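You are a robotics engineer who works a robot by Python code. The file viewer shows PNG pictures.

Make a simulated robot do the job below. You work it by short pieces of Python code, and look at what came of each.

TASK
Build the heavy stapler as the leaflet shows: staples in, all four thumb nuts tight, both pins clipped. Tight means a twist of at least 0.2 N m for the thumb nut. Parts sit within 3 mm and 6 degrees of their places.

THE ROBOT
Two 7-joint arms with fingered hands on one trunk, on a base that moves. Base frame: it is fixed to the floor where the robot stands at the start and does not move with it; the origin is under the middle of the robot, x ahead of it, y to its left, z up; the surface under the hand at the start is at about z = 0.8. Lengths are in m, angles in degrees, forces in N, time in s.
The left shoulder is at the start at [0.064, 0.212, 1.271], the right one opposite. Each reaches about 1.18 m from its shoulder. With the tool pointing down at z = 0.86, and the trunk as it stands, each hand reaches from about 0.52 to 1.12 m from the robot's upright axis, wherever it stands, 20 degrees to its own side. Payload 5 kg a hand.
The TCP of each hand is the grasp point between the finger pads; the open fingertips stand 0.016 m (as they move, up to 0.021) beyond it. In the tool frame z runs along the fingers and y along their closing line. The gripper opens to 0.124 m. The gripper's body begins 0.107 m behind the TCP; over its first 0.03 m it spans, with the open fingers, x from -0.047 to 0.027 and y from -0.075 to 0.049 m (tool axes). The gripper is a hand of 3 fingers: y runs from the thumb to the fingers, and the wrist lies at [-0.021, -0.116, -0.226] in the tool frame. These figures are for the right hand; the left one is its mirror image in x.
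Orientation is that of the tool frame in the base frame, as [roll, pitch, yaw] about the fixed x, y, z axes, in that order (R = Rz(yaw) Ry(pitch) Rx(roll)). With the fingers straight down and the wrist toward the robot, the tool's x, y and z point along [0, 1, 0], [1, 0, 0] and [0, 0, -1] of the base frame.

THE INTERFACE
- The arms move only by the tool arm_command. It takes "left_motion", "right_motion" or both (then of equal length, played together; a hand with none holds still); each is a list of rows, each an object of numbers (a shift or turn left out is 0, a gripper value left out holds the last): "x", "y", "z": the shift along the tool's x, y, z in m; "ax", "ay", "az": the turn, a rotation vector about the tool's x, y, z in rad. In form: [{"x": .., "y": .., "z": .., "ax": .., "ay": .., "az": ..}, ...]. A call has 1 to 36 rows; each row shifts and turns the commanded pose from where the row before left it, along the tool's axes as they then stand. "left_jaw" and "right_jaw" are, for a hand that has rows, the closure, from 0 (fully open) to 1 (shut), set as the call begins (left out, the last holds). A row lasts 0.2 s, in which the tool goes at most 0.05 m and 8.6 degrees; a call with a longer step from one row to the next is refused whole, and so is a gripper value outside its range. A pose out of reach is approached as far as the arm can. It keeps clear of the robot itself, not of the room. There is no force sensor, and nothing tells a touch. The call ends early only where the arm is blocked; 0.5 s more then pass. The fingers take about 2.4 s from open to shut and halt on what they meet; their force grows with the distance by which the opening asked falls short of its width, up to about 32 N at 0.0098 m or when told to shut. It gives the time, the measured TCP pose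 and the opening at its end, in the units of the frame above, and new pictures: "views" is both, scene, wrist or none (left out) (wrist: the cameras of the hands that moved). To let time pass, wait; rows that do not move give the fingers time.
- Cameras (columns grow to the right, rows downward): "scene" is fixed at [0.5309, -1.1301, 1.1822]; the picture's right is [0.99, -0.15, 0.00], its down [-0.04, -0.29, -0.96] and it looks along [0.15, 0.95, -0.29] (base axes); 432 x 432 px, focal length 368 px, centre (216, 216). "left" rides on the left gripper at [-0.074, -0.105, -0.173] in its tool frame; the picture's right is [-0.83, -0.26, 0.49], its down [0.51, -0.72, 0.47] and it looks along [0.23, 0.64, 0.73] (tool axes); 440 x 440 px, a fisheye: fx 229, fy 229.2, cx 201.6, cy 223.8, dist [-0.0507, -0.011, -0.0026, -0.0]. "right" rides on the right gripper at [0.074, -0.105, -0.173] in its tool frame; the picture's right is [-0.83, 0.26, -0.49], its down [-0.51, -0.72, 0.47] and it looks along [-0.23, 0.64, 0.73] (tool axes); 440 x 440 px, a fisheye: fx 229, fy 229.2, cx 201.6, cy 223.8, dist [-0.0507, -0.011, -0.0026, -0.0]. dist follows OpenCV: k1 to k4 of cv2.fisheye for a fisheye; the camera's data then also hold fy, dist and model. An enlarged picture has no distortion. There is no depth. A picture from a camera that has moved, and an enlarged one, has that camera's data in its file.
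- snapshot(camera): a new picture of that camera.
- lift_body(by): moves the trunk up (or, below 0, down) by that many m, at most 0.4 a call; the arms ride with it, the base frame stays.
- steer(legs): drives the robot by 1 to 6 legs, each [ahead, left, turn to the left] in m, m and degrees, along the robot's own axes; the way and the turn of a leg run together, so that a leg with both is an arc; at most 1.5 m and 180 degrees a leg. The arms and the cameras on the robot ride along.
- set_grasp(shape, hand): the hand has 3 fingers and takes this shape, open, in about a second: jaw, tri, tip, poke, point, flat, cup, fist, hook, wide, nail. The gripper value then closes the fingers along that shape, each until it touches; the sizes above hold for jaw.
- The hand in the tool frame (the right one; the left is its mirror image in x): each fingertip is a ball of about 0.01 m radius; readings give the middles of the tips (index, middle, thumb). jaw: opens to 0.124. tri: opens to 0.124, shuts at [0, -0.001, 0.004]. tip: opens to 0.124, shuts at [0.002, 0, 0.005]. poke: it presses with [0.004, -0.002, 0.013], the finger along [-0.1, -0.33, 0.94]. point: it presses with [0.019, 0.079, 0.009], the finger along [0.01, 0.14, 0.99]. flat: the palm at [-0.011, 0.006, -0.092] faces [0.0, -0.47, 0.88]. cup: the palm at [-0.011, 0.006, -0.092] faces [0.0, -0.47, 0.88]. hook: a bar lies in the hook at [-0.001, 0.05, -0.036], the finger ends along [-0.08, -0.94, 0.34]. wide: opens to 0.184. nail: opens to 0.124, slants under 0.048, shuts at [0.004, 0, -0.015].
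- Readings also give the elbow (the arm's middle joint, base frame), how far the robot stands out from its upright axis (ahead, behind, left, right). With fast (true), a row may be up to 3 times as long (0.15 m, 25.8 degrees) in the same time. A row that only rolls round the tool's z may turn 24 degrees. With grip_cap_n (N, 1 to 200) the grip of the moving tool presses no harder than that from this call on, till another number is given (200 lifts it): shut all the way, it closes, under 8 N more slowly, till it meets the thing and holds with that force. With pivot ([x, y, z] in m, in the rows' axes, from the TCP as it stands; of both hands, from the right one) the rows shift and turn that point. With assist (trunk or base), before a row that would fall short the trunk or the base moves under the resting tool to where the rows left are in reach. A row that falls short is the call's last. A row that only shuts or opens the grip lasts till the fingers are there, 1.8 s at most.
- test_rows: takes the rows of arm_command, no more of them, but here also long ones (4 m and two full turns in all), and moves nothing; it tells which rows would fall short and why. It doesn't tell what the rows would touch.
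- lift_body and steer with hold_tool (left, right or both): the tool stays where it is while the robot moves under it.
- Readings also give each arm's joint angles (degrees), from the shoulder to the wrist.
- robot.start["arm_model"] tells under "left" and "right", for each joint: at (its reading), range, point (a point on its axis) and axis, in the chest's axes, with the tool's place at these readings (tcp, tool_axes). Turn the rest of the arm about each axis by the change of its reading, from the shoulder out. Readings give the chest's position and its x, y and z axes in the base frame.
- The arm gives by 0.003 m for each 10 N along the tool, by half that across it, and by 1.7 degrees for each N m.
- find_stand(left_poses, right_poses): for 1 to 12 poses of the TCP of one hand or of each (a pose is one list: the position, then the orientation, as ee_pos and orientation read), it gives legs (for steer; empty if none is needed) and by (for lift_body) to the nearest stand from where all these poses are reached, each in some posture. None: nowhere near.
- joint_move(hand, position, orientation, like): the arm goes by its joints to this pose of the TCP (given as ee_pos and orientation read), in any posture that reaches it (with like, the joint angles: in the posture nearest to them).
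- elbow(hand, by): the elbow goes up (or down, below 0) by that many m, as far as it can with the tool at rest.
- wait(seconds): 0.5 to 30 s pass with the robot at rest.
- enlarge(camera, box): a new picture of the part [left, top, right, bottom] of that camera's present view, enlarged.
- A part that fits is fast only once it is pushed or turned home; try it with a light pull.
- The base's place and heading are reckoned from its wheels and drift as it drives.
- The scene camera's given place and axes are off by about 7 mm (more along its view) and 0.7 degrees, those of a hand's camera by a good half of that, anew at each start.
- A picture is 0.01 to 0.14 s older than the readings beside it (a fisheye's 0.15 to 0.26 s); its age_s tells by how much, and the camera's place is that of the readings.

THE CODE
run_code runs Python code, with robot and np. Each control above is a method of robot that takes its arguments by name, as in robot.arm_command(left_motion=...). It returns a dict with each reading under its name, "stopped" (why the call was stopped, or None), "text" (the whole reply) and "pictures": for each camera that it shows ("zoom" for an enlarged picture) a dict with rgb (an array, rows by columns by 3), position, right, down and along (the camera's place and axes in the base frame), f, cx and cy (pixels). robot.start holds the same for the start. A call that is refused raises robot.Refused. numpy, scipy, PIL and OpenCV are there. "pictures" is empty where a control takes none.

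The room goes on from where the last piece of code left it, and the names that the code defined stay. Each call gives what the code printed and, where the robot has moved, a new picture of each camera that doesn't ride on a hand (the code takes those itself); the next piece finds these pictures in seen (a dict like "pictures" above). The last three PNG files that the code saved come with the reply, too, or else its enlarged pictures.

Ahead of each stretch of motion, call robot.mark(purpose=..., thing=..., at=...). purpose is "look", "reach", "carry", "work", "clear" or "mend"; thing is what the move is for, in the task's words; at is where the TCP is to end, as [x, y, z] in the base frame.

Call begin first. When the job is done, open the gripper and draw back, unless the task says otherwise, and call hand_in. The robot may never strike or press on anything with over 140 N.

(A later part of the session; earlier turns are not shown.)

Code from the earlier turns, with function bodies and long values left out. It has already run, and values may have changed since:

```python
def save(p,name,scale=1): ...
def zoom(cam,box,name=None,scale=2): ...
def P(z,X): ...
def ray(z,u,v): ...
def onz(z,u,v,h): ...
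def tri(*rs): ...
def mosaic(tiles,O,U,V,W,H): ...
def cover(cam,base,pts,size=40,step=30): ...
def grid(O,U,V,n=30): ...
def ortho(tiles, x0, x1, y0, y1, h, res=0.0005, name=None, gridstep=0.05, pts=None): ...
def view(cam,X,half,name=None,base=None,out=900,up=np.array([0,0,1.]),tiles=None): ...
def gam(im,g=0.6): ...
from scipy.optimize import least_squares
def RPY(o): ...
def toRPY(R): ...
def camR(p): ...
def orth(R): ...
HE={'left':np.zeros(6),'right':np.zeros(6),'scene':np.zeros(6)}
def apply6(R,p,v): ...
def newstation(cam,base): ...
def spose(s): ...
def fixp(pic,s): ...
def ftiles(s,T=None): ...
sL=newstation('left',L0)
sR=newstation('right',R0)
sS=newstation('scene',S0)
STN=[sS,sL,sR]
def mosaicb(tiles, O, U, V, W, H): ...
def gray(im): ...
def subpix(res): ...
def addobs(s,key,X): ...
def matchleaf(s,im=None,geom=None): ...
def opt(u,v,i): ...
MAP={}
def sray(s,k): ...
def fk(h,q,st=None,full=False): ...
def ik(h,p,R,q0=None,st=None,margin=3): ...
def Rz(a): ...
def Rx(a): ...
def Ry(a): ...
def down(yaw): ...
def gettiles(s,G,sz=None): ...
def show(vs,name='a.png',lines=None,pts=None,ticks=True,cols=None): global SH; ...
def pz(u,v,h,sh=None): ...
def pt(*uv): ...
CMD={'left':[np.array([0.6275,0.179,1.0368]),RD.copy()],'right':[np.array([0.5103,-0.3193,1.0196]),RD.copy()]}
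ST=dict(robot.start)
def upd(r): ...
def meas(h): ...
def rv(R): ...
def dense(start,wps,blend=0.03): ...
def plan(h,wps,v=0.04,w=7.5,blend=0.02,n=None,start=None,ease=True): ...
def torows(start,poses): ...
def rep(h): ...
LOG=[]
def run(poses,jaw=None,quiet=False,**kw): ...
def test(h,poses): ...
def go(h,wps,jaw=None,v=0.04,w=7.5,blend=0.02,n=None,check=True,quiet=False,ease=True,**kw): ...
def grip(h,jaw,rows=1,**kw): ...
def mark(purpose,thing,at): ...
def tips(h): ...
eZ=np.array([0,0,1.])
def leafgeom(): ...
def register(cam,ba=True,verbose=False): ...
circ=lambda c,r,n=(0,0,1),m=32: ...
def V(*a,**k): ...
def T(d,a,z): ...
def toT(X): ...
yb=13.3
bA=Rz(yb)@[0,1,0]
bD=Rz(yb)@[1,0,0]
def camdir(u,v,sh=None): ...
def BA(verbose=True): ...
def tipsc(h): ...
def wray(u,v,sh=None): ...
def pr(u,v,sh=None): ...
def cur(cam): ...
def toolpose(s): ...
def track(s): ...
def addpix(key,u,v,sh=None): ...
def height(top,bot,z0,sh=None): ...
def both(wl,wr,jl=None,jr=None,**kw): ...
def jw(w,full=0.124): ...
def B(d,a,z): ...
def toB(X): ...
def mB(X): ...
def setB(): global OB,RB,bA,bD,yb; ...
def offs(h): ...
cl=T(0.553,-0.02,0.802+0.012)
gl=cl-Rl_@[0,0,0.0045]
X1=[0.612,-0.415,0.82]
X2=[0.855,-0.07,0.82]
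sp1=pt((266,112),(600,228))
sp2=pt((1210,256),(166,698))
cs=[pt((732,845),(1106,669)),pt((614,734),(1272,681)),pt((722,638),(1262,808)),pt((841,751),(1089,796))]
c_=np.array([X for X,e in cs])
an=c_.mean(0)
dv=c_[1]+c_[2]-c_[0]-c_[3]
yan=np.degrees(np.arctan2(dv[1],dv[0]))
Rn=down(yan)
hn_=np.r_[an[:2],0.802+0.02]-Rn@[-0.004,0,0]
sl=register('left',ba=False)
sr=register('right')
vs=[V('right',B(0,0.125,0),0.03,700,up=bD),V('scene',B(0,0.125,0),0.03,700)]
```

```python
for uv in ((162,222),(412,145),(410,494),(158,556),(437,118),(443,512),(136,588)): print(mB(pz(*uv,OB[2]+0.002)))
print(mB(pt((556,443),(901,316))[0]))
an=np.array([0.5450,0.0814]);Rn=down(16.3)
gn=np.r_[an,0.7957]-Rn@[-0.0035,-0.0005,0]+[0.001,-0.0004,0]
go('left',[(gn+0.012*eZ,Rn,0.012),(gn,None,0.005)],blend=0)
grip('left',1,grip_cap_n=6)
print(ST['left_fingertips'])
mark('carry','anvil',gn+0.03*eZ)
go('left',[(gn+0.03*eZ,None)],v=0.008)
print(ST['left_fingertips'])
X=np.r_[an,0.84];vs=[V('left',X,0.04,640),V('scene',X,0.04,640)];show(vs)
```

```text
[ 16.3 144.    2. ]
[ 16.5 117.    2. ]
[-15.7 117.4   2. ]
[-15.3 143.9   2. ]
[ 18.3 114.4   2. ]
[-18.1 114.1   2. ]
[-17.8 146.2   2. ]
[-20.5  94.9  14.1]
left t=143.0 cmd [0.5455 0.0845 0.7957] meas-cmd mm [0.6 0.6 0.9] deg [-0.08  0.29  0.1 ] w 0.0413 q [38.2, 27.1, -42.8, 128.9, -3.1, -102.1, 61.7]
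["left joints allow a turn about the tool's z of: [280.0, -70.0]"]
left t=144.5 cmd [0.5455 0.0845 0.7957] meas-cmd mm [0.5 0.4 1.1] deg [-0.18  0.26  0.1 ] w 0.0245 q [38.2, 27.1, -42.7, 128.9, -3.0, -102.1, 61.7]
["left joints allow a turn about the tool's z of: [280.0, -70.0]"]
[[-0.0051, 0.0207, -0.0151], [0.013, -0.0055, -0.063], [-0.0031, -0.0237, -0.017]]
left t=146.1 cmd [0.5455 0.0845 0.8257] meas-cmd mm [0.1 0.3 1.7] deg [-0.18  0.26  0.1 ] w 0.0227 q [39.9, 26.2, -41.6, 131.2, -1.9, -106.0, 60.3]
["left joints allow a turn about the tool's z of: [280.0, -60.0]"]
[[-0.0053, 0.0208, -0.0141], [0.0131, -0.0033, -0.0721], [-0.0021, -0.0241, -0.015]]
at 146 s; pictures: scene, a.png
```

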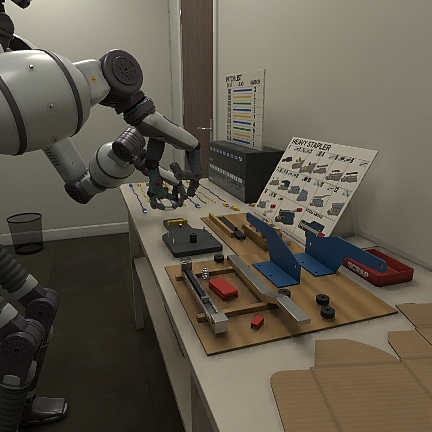

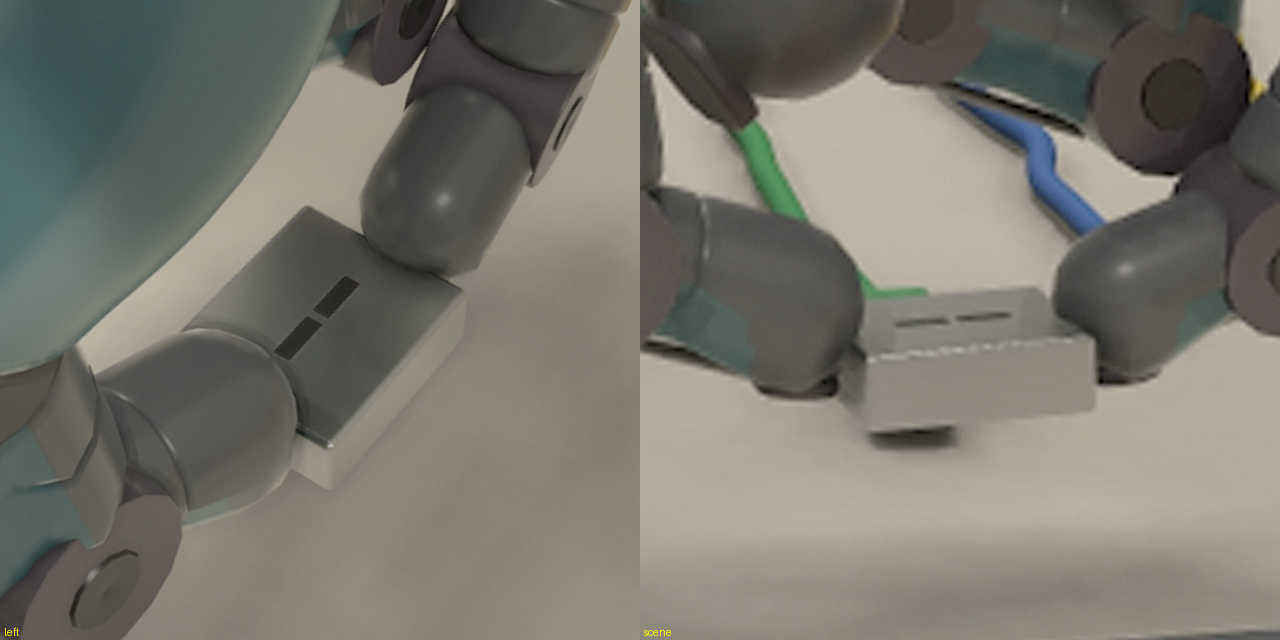

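```python
cs=[pt((307,206),(1037,287)),pt((465,291),(1094,335)),pt((331,447),(868,357))]
for X,e in cs: print(X,e)
c_=np.array([X for X,e in cs]);ctr=(c_[0]+c_[2])/2;e1=c_[1]-c_[2];e2=c_[0]-c_[1]
yaw_=(np.degrees(np.arctan2(e1[1],e1[0]))+np.degrees(np.arctan2(e2[1],e2[0]))-90)/2;print(ctr,yaw_,e1,e2)
def carrypose(h,Xnow,Rnow,Xto,Rto):
    """tool pose that brings a held frame (Xnow,Rnow) to (Xto,Rto)"""
    D=Rto@Rnow.T;return Xto+D@(CMD[h][0]-Xnow),D@CMD[h][1]
pp,RR=carrypose('left',ctr,Rz(yaw_),B(0.0003,0.1303,0.0095+0.005),RB)
mark('carry','anvil',pp-0.005*eZ)
go('left',[(pp+0.006*eZ+0.02*bA,RR),(pp,None,0.008)],v=0.025,blend=0.006)
X=B(0,0.13,0.008);vs=[V('left',X,0.035,640),V('scene',X,0.035,640),V('right',X,0.035,640)];show(vs)
```

```text
[0.5552 0.0974 0.84  ] [0.0003, 0.0003]
[0.5618 0.0734 0.8404] [0.0003, 0.0003]
[0.5339 0.0655 0.84  ] [0.0004, 0.0004]
[0.5445 0.0815 0.84  ] 15.539438903840697 [0.0279 0.0078 0.0005] [-0.0066  0.0241 -0.0005]
left t=148.1 cmd [ 0.5643 -0.0094  0.8185] meas-cmd mm [-0.5  0.5  0.9] deg [ 0.02 -0.1  -0.03] w 0.022 q [45.1, 17.0, -48.8, 123.7, -6.3, -107.1, 60.4]
["left joints allow a turn about the tool's z of: [270.0, -60.0]"]
at 148 s; pictures: scene, a.png
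```

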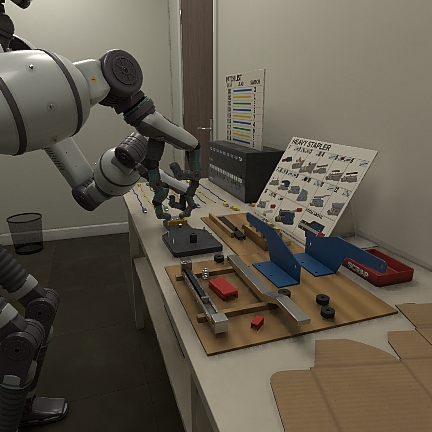

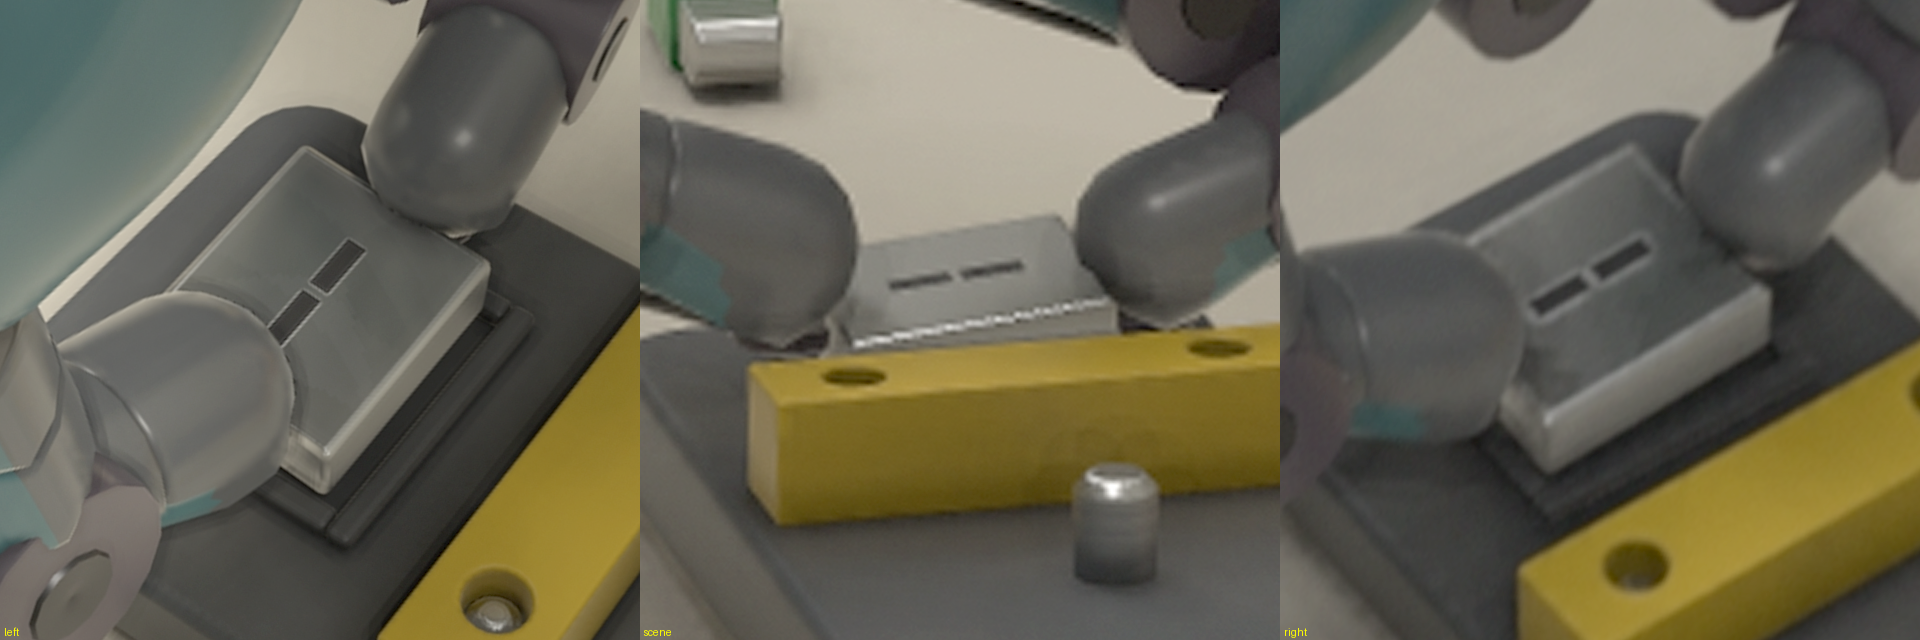

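```python
def anchor(*refs):
    """refs: (X,(u,v),(u,v)..): shift each hand-camera station so its rays meet the known points"""
    by={}
    for X,*uvs in refs:
        for uv in uvs:
            s,d=camdir(*uv);by.setdefault(id(s),(s,[]))[1].append((np.asarray(X),d))
    for s,L in by.values():
        R,p=spose(s);A=np.eye(3)*0.05;b=np.zeros(3)
        for X,d in L:
            d=R@d;M=np.eye(3)-np.outer(d,d);A+=M;b+=M@(X-p)
        t=np.linalg.solve(A,b)
        print(s['cam'],'shift',(t*1000).round(1))
        if s['cam']!='scene': s['d'][3:]+=s['R0'].T@t
HN=B(-0.020,0.0947,0.0139)
anchor((HN,(498,599),(854,376),(1636,567)))
cs=[pt((305,146),(1058,215),(1634,144)),pt((490,266),(1115,299),(1771,285)),pt((327,452),(853,345),(1546,424))]
for X,e in cs: print(mB(X),e)
print('bottom',mB(pt((324,494),(1551,476))[0]),'rim',mB(pz(532,314,OB[2]+0.002)),mB(pz(345,540,OB[2]+0.002)))
```

```text
left shift [0.2 0.5 0.2]
scene shift [ 0.5 -0.1 -0.3]
right shift [ 0.6 -0.7 -0.3]
[ 14.8 143.1  15.1] [0.0002, 0.0003, 0.0003]
[ 14.6 118.   13.1] [0.0005, 0.0004, 0.0008]
[-14.3 119.    9.8] [0.0003, 0.0004, 0.0002]
bottom [-12.5 120.5  -1.5] rim [ 19.  114.3   2. ] [-17.6 114.1   2. ]
at 148 s; pictures: none, as the robot has not moved
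```

```python
p0=CMD['left'][0]+RB@[0,-0.0004,-0.0035]
go('left',[(p0,None)],v=0.003,quiet=True)
grip('left',jw(0.042),quiet=True)
mark('clear','anvil',p0+0.06*eZ)
go('left',[(p0+0.04*eZ,None,0.02),(p0+0.08*eZ+0.06*bD,None)],v=0.03)
X=B(0,0.12,0.008);vs=[V('left',X,0.04,640),V('scene',X,0.04,640),V('right',X,0.04,640)];show(vs)
```

```text
["left joints allow a turn about the tool's z of: [270.0, -60.0]"]
["left joints allow a turn about the tool's z of: [270.0, -60.0]"]
left t=152.1 cmd [0.6229 0.0035 0.895 ] meas-cmd mm [-1.7 -0.   0.3] deg [-0.    0.   -0.13] w 0.0428 q [53.0, 14.6, -42.9, 121.6, -0.4, -111.9, 55.0]
["left joints allow a turn about the tool's z of: [260.0, -50.0]"]
at 152 s; pictures: scene, a.png
```

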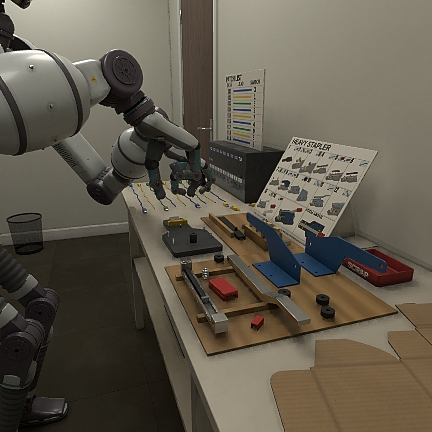

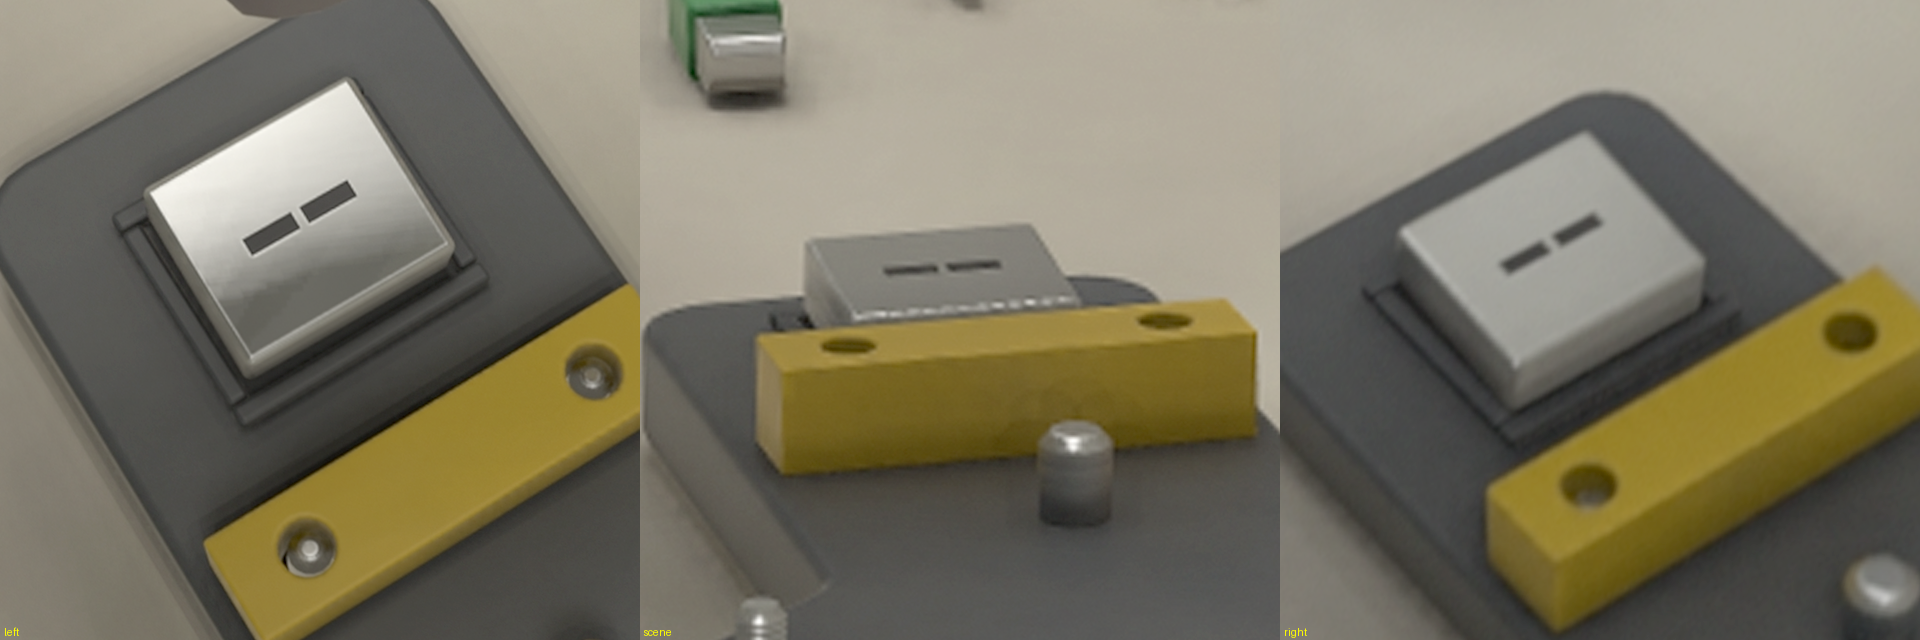

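```python
anchor((HN,(307,546),(848,345),(1588,485)),(B(0.020,0.0947,0.0139),(594,371),(1164,320),(1850,331)))
cs=[pt((349,77),(1031,224),(1588,131)),pt((455,246),(1077,297),(1704,259)),pt((248,367),(853,316),(1515,368)),pt((144,191),(805,241),(1399,237))]
for X,e in cs: print(mB(X),e)
for uv in ((487,277),(242,421),(113,214)): print(mB(pz(*uv,OB[2]+0.002)))
```

```text
left shift [-2.9 -1.3 -1.5]
scene shift [ 0.6 -0.1 -0.3]
right shift [ 0.4 -0.7 -0.5]
[ 15.8 143.   12.5] [0.0003, 0.0005, 0.0004]
[ 15.1 117.6  10.6] [0.0005, 0.0006, 0.0002]
[-14.3 117.7  10.2] [0.0003, 0.0001, 0.0004]
[-14.  143.2  12.2] [0.0005, 0.0004, 0.0007]
[ 18.9 114.2   2. ]
[-17.7 114.5   2. ]
[-17.6 146.9   2. ]
at 152 s; pictures: none, as the robot has not moved
```

```python
pn=B(0,0.134,0);pn[2]=0.8428
mark('work','anvil',pn)
upd(robot.set_grasp(shape='tip',hand='left'))
go('left',[(pn+0.012*eZ,down(yb))],jaw=jw(0.002),n=10,quiet=True)
print(ST['left_fingertips'],meas('left')[0]-CMD['left'][0])
go('left',[(pn,None,0.005),(pn-0.003*bA-0.002*eZ,None,0.0015)],blend=0)
go('left',[(pn+0.02*eZ-0.003*bA,None,0.015),(pn+0.06*eZ+0.06*bD,None)],jaw=jw(0.036),v=0.03)
X=B(0,0.12,0.008);vs=[V('left',X,0.04,640),V('scene',X,0.04,640),V('right',X,0.04,640)];show(vs)
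```

```text
["left joints allow a turn about the tool's z of: [270.0, -50.0]"]
[[0.0005, 0.037, 0.0056], [0.0126, -0.0048, -0.0565], [-0.0008, -0.069, 0.003]] [-0.0014  0.0013  0.0009]
left t=158.5 cmd [ 0.5627 -0.0117  0.8408] meas-cmd mm [-0.7  1.3  3.2] deg [ 0.01 -0.51 -0.17] w 0.0542 q [46.0, 16.2, -48.1, 125.4, -5.9, -109.1, 58.7]
["left joints allow a turn about the tool's z of: [270.0, -10.0]"]
left t=160.9 cmd [0.6205 0.0045 0.9028] meas-cmd mm [ 0.1 -1.   2.2] deg [ 0.02 -0.1  -0.17] w 0.044 q [53.6, 14.7, -42.8, 122.4, 0.3, -112.4, 54.5]
["left joints allow a turn about the tool's z of: [260.0, 0.0]"]
at 161 s; pictures: scene, a.png
```

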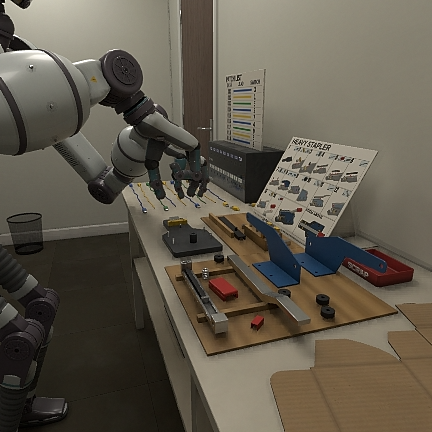

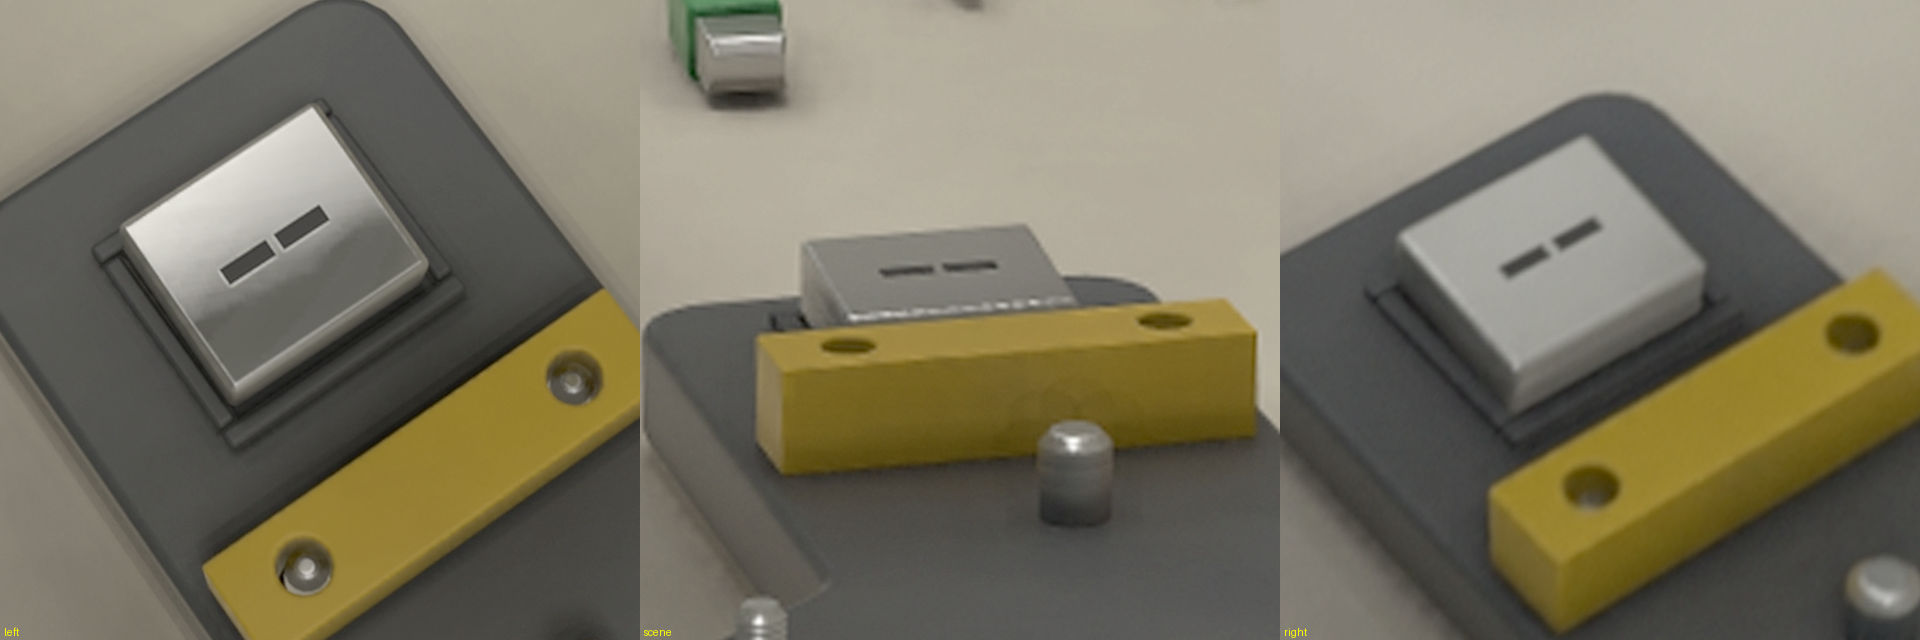

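```python
mark('mend','anvil',pn)
go('left',[(pn+0.02*eZ+0.01*bD,None),(pn+0.008*eZ,None,0.01)],jaw=jw(0.002),n=7,quiet=True,grip_cap_n=12)
print(ST['left_fingertips'],meas('left')[0]-CMD['left'][0])
assert ST['left_gripper_width']<0.008
go('left',[(pn+0.0005*eZ,None,0.005),(pn-0.003*bA-0.001*eZ,None,0.0015)],blend=0)
X=B(0,0.13,0.012);vs=[V('left',X,0.035,640),V('scene',X,0.035,640),V('right',X,0.035,640)];show(vs)
```

```text
["left joints allow a turn about the tool's z of: [270.0, -50.0]"]
[[-0.0028, 0.0077, 0.0058], [0.0131, -0.0037, -0.0558], [-0.0005, -0.0098, 0.004]] [-0.0007 -0.0001  0.002 ]
left t=164.7 cmd [ 0.5627 -0.0117  0.8418] meas-cmd mm [-1.  -0.4  1.7] deg [-0.05 -0.22 -0.17] w 0.0 q [46.2, 16.1, -48.3, 125.3, -5.7, -109.4, 58.8]
["left joints allow a turn about the tool's z of: [270.0, -10.0]"]
at 165 s; pictures: scene, a.png
```

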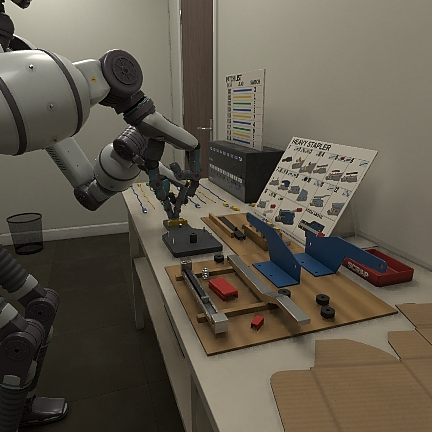

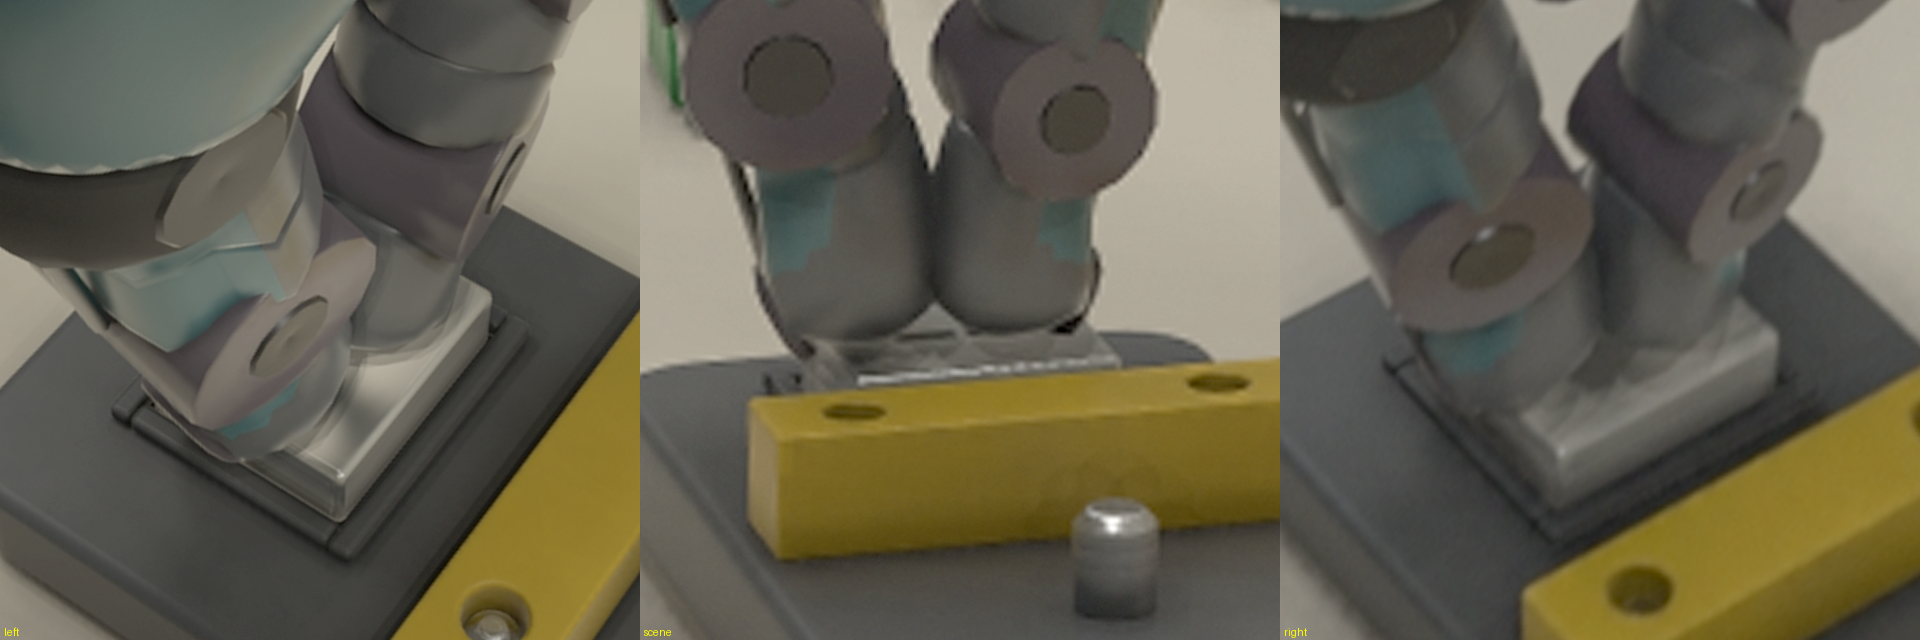

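```python
anchor((HN,(496,612),(854,411),(1640,588)))
print(mB(pt((343,478),(860,381),(1556,458))[0]),mB(pt((493,297),(1118,356),(1779,332))[0]))
def box(c,R,h):
    c=np.asarray(c);L=[]
    S=np.array([[-1,-1],[1,-1],[1,1],[-1,1],[-1,-1]])
    for z in(-1,1): L.append(c+(np.c_[S,[z]*5]*h)@R.T)
    for s in S[:4]: L.append(c+(np.array([[*s,-1],[*s,1]])*h)@R.T)
    return L
vs=[V('left',B(-0.012,0.135,0.005),0.016,640),V('scene',B(-0.012,0.135,0.008),0.016,640)]
show(vs,lines=box(B(0.0003,0.1303,0.005),RB,np.array([0.0149,0.0129,0.005])))
```

```text
left shift [-0.3 -0.1 -0.2]
scene shift [ 0.5 -0.1 -0.2]
right shift [ 0.2 -0.7 -0.4]
[-14.6 116.9  10.2] [ 14.4 116.6  10.9]
at 165 s; pictures: a.png
```

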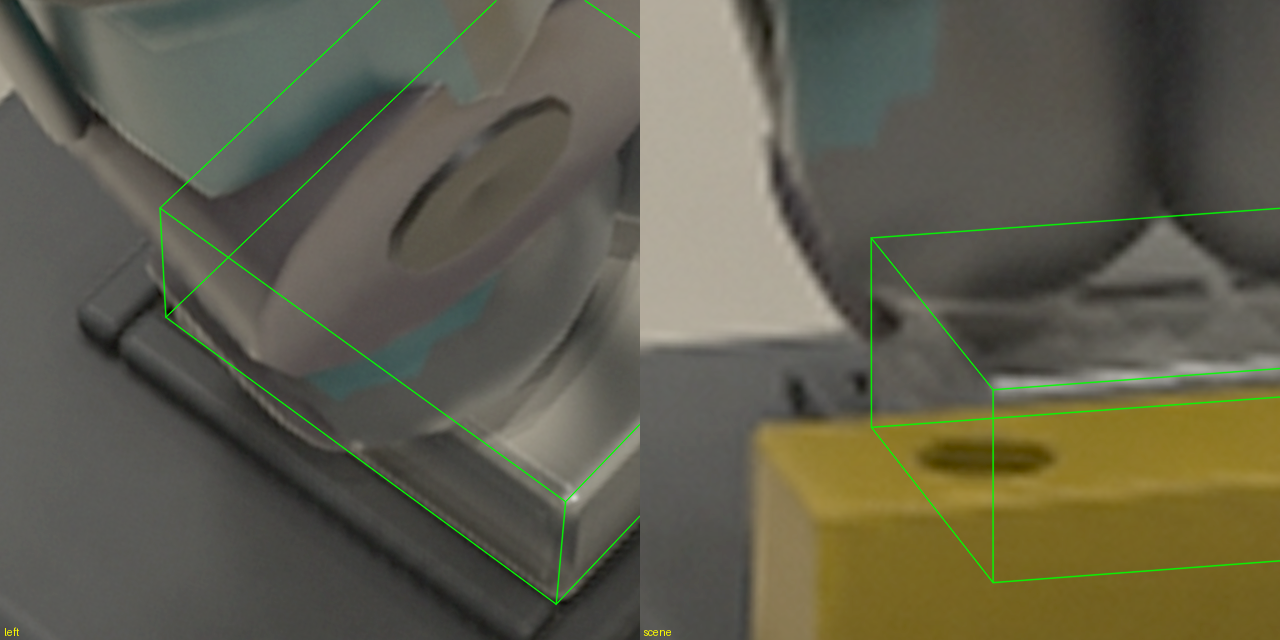

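```python
mark('work','anvil',pn)
go('left',[(CMD['left'][0]-0.005*eZ,None,0.002)])
vs=[V('left',B(-0.012,0.135,0.005),0.018,640),V('scene',B(0,0.135,0.008),0.025,640)]
show(vs,lines=box(B(0.0003,0.1303,0.005),RB,np.array([0.0149,0.0129,0.005])))
```

```text
left t=166.0 cmd [ 0.5627 -0.0117  0.8368] meas-cmd mm [-1.4 -0.9  7.1] deg [-0.3  -0.48 -0.17] w 0.0 q [46.0, 16.2, -48.2, 125.4, -5.9, -109.0, 59.0]
["left joints allow a turn about the tool's z of: [270.0, -10.0]"]
at 166 s; pictures: scene, a.png
```

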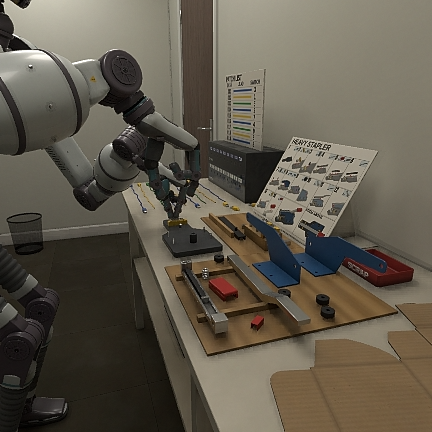

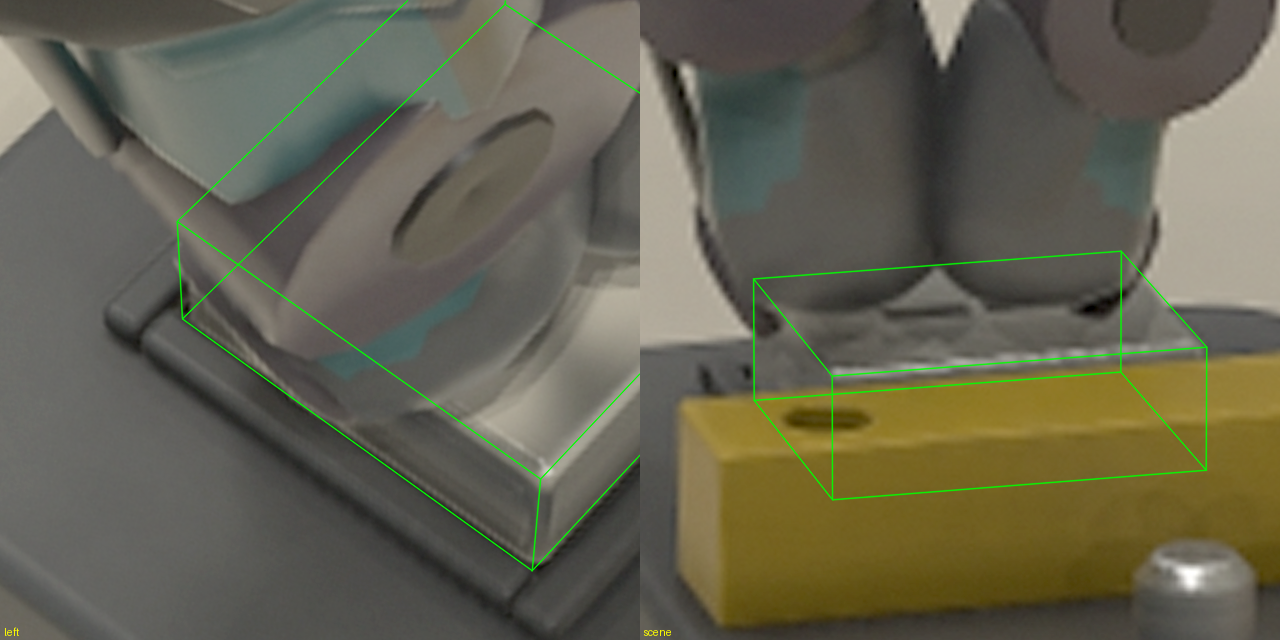

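```python
go('left',[(CMD['left'][0]-0.004*bA+0.001*eZ,None,0.0015)])
vs=[V('left',B(-0.012,0.135,0.005),0.018,640),V('scene',B(0,0.135,0.008),0.025,640)]
show(vs,lines=box(B(0.0003,0.1303,0.005),RB,np.array([0.0149,0.0129,0.005])))
```

```text
left t=167.2 cmd [ 0.5636 -0.0156  0.8378] meas-cmd mm [-2.1  1.9  7. ] deg [-0.2  -0.46 -0.07] w 0.0 q [46.1, 16.0, -48.3, 125.3, -6.0, -109.2, 58.8]
["left joints allow a turn about the tool's z of: [270.0, -10.0]"]
at 167 s; pictures: scene, a.png
```

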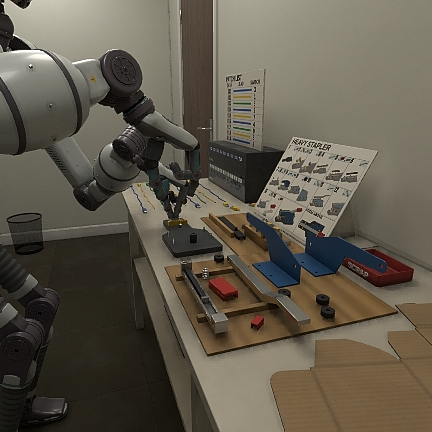

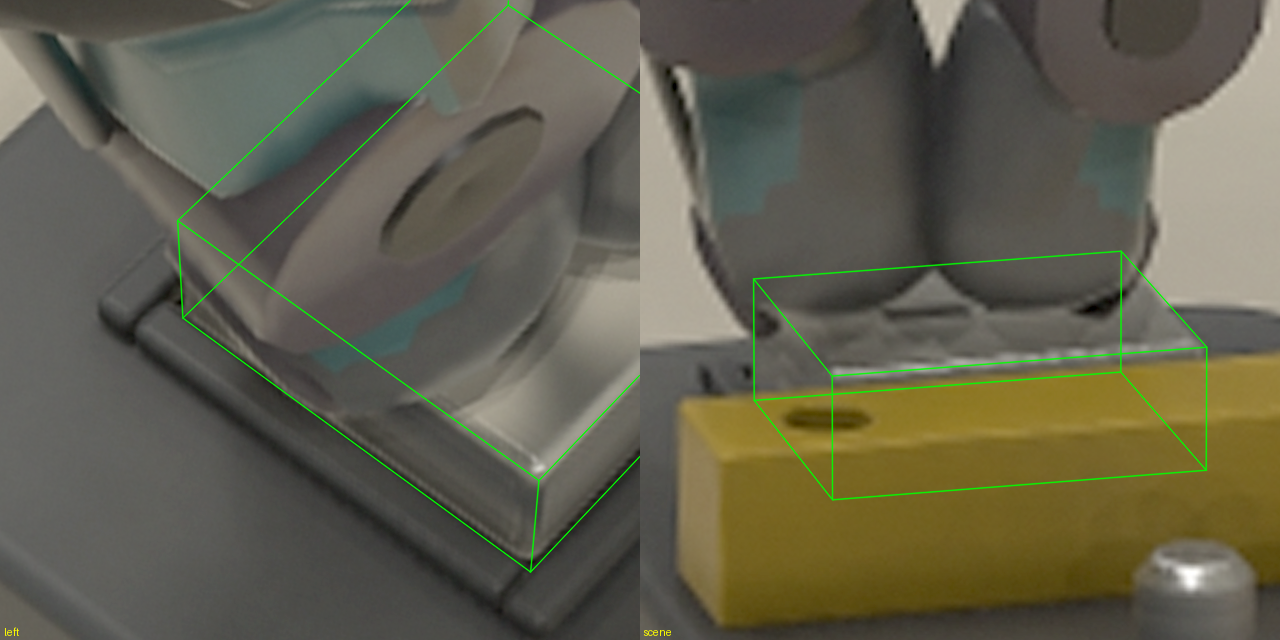

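```python
mark('clear','anvil',pn+0.05*eZ+0.06*bD)
go('left',[(pn+0.02*eZ-0.004*bA,None,0.012),(pn+0.045*eZ+0.075*bD+0.055*bA,None)],v=0.03)
X=B(0,0.128,0.006);vs=[V('left',X,0.026,900,up=bD),V('scene',X,0.026,900)];show(vs)
```

```text
left t=169.1 cmd [0.623  0.0614 0.8878] meas-cmd mm [-0.6  0.4  0. ] deg [-0.08 -0.12 -0.07] w 0.0 q [50.4, 20.8, -38.8, 124.6, 3.8, -108.2, 53.3]
["left joints allow a turn about the tool's z of: [260.0, -10.0]"]
at 173 s; pictures: scene, a.png
```

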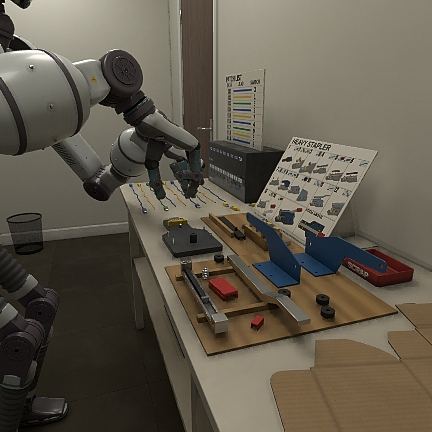

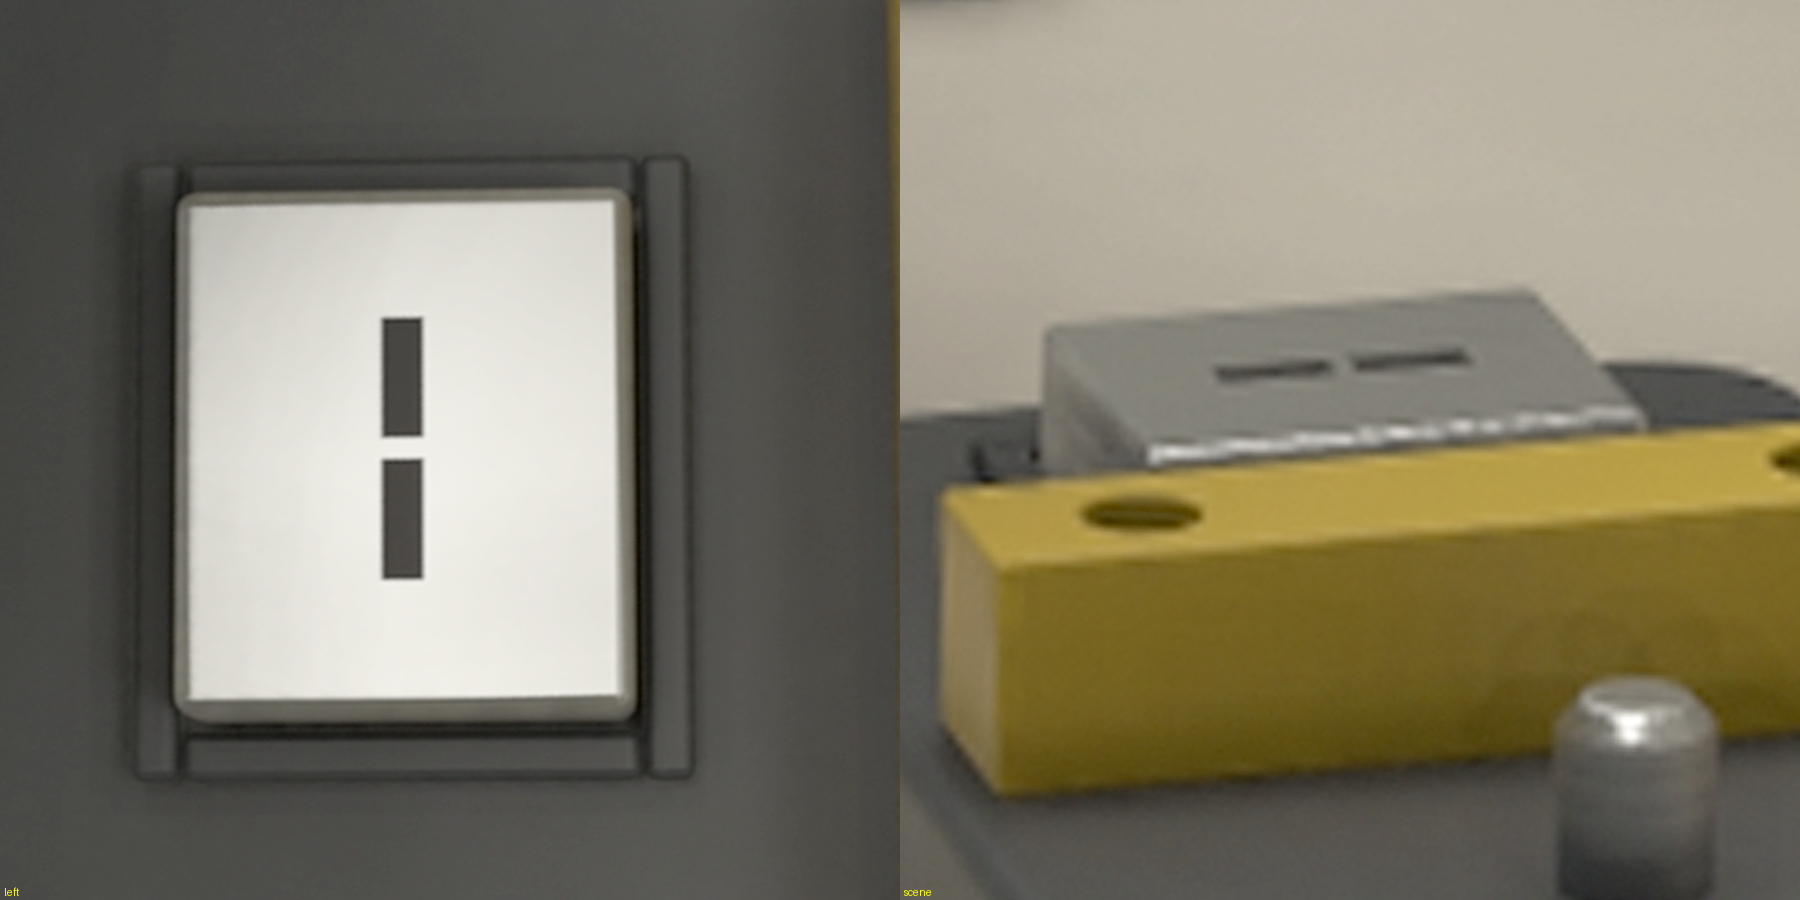

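```python
q0=B(0.001,0.161,0);q0[2]=0.8345;q1=q0-0.009*bA
mark('mend','anvil',q1)
go('left',[(q0+0.02*eZ+0.003*bA,None),(q0,None,0.01),(q1,None,0.003)],v=0.03,blend=0.003)
X=B(0,0.13,0.008);vs=[V('left',X,0.03,640),V('scene',X,0.03,640)]
show(vs,lines=box(B(0.0003,0.1303,0.005),RB,np.array([0.0149,0.0129,0.005])))
```

```text
left t=176.1 cmd [0.559  0.009  0.8345] meas-cmd mm [-1.2  1.8  2. ] deg [ 0.02 -0.1   0.03] w 0.0 q [44.4, 18.6, -46.7, 126.8, -5.0, -107.9, 58.3]
["left joints allow a turn about the tool's z of: [270.0, -10.0]"]
at 180 s; pictures: scene, a.png
```

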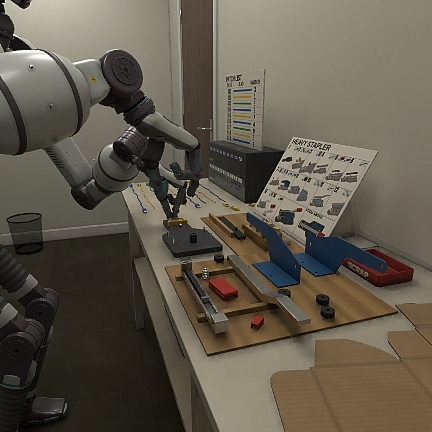

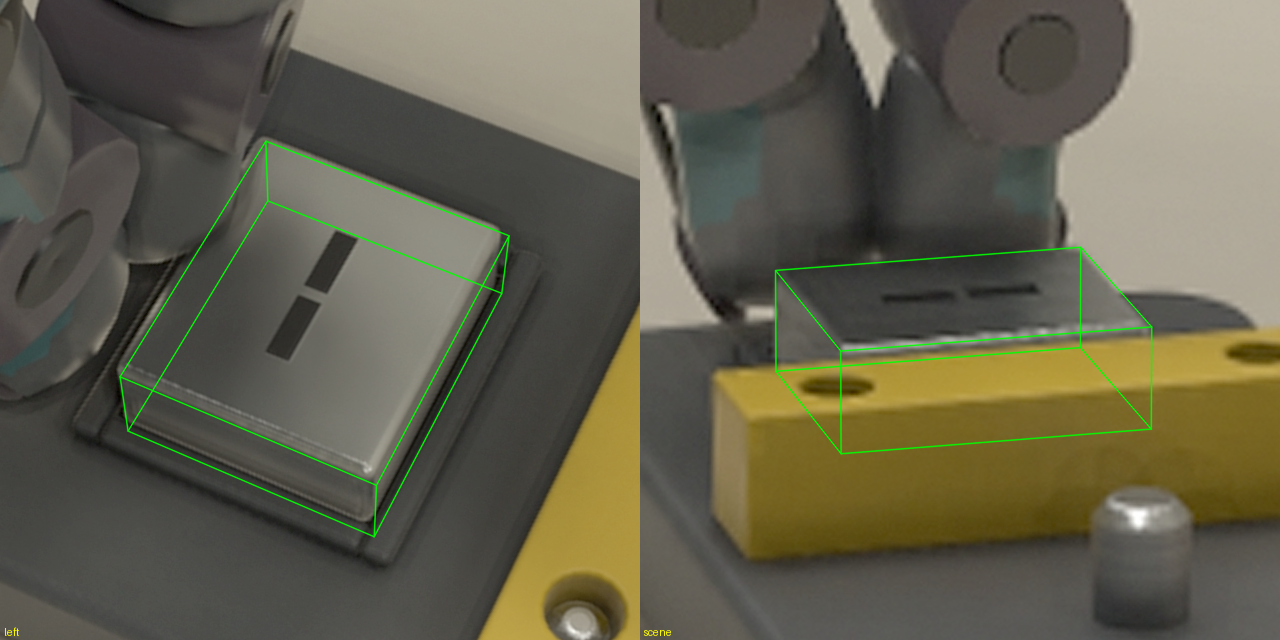

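```python
import builtins
_run=run
def run(poses,jaw=None,quiet=False,**kw):
    N=max(len(x) for x in poses.values());jaw=jaw or {}
    poses={h:list(x)+[x[-1]]*(N-len(x)) for h,x in poses.items()}
    nch=int(np.ceil(N/36));ch=int(np.ceil(N/nch))
    for i in range(0,N,ch):
        a=dict(kw)
        for h,x in poses.items():
            a[h+'_motion']=torows(CMD[h],x[i:i+ch])
            if h in jaw and jaw[h] is not None: a[h+'_jaw']=float(jaw[h])
        r=upd(robot.arm_command(**a))
        for h,x in poses.items(): CMD[h]=[np.array(x[min(i+ch,N)-1][0]),x[min(i+ch,N)-1][1]]
        if r['stopped']:
            print('STOPPED',r['stopped']);print(r['text'][:700]);raise RuntimeError('stopped')
    for h in poses:
        LOG.append((h,CMD[h][0].copy(),CMD[h][1].copy(),*meas(h)))
        if not quiet: rep(h)
    extra=[ln for ln in r['text'].split('\n') if not any(ln.startswith(k) for k in ('t:','left_','right_','trunk','robot x','stands','chest')) and 'joints allow' not in ln]
    if extra: print(extra)
    return r
def pnp(s):
    ks=[k for k in s['obs'] if k in MAP];X=np.array([MAP[k] for k in ks]);D=np.array([s['obs'][k] for k in ks])
    def f(d):
        R,p=apply6(s['R0'],s['p0'],d);R,p=apply6(R,p,HE[s['cam']]);q=(X-p)@R;q/=np.linalg.norm(q,axis=1)[:,None]
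        return np.r_[np.cross(q,D).ravel()/0.0003,d/np.array([.0012]*3+[.0012]*3)]
    r=least_squares(f,s['d'],loss='soft_l1',f_scale=2,x_scale=1e-3);s['d']=r.x;s['reg']=True
def reg(cam):
    s=cur(cam)
    if s.get('reg'): return s
    g=leafgeom();s['tiles']=gettiles(s,grid(g[0]+.05*g[1]+.05*g[2],.9*g[1],.9*g[2],30),70 );n=matchleaf(s,None,g) if s['tiles'] else 0;s['tiles']=[]
    if n>=20: pnp(s)
    p,R=toolpose(s);print(cam,'leaf pts',n,'true-cmd mm',((p-CMD[cam][0])*1000).round(1),'deg',np.degrees(rv(R@CMD[cam][1].T)).round(2))
    return s
def offs(h):
    s=cur(h);p,R=toolpose(s)
    if s.get('reg') or any(s is x for x in STN): return (2*p+meas(h)[0])/3-CMD[h][0]
    return (p+meas(h)[0])/2-CMD[h][0]
gS=np.array([0.8448,-0.0658,0.8275])
mark('reach','spring',gS)
go('left',[(CMD['left'][0]+0.003*bA+0.045*eZ,None,0.02),(gS+[-0.05,0.015,0.065],down(5)),(gS+0.025*eZ,None,0.02)],jaw=jw(0.034))
reg('left')
vs=[V('left',gS,0.04,640),V('right',gS,0.04,640),V('scene',gS,0.04,640)];show(vs)
```

```text
left t=183.8 cmd [ 0.8448 -0.0658  0.8525] meas-cmd mm [-3.5 -0.3  1.2] deg [-0.02  0.2   0.  ] w 0.0348 q [71.4, 8.1, -48.5, 82.5, 10.9, -85.7, 50.4]
left leaf pts 86 true-cmd mm [-1.7 -2.2  0.2] deg [ 0.04  0.18 -0.01]
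at 184 s; pictures: scene, a.png
```

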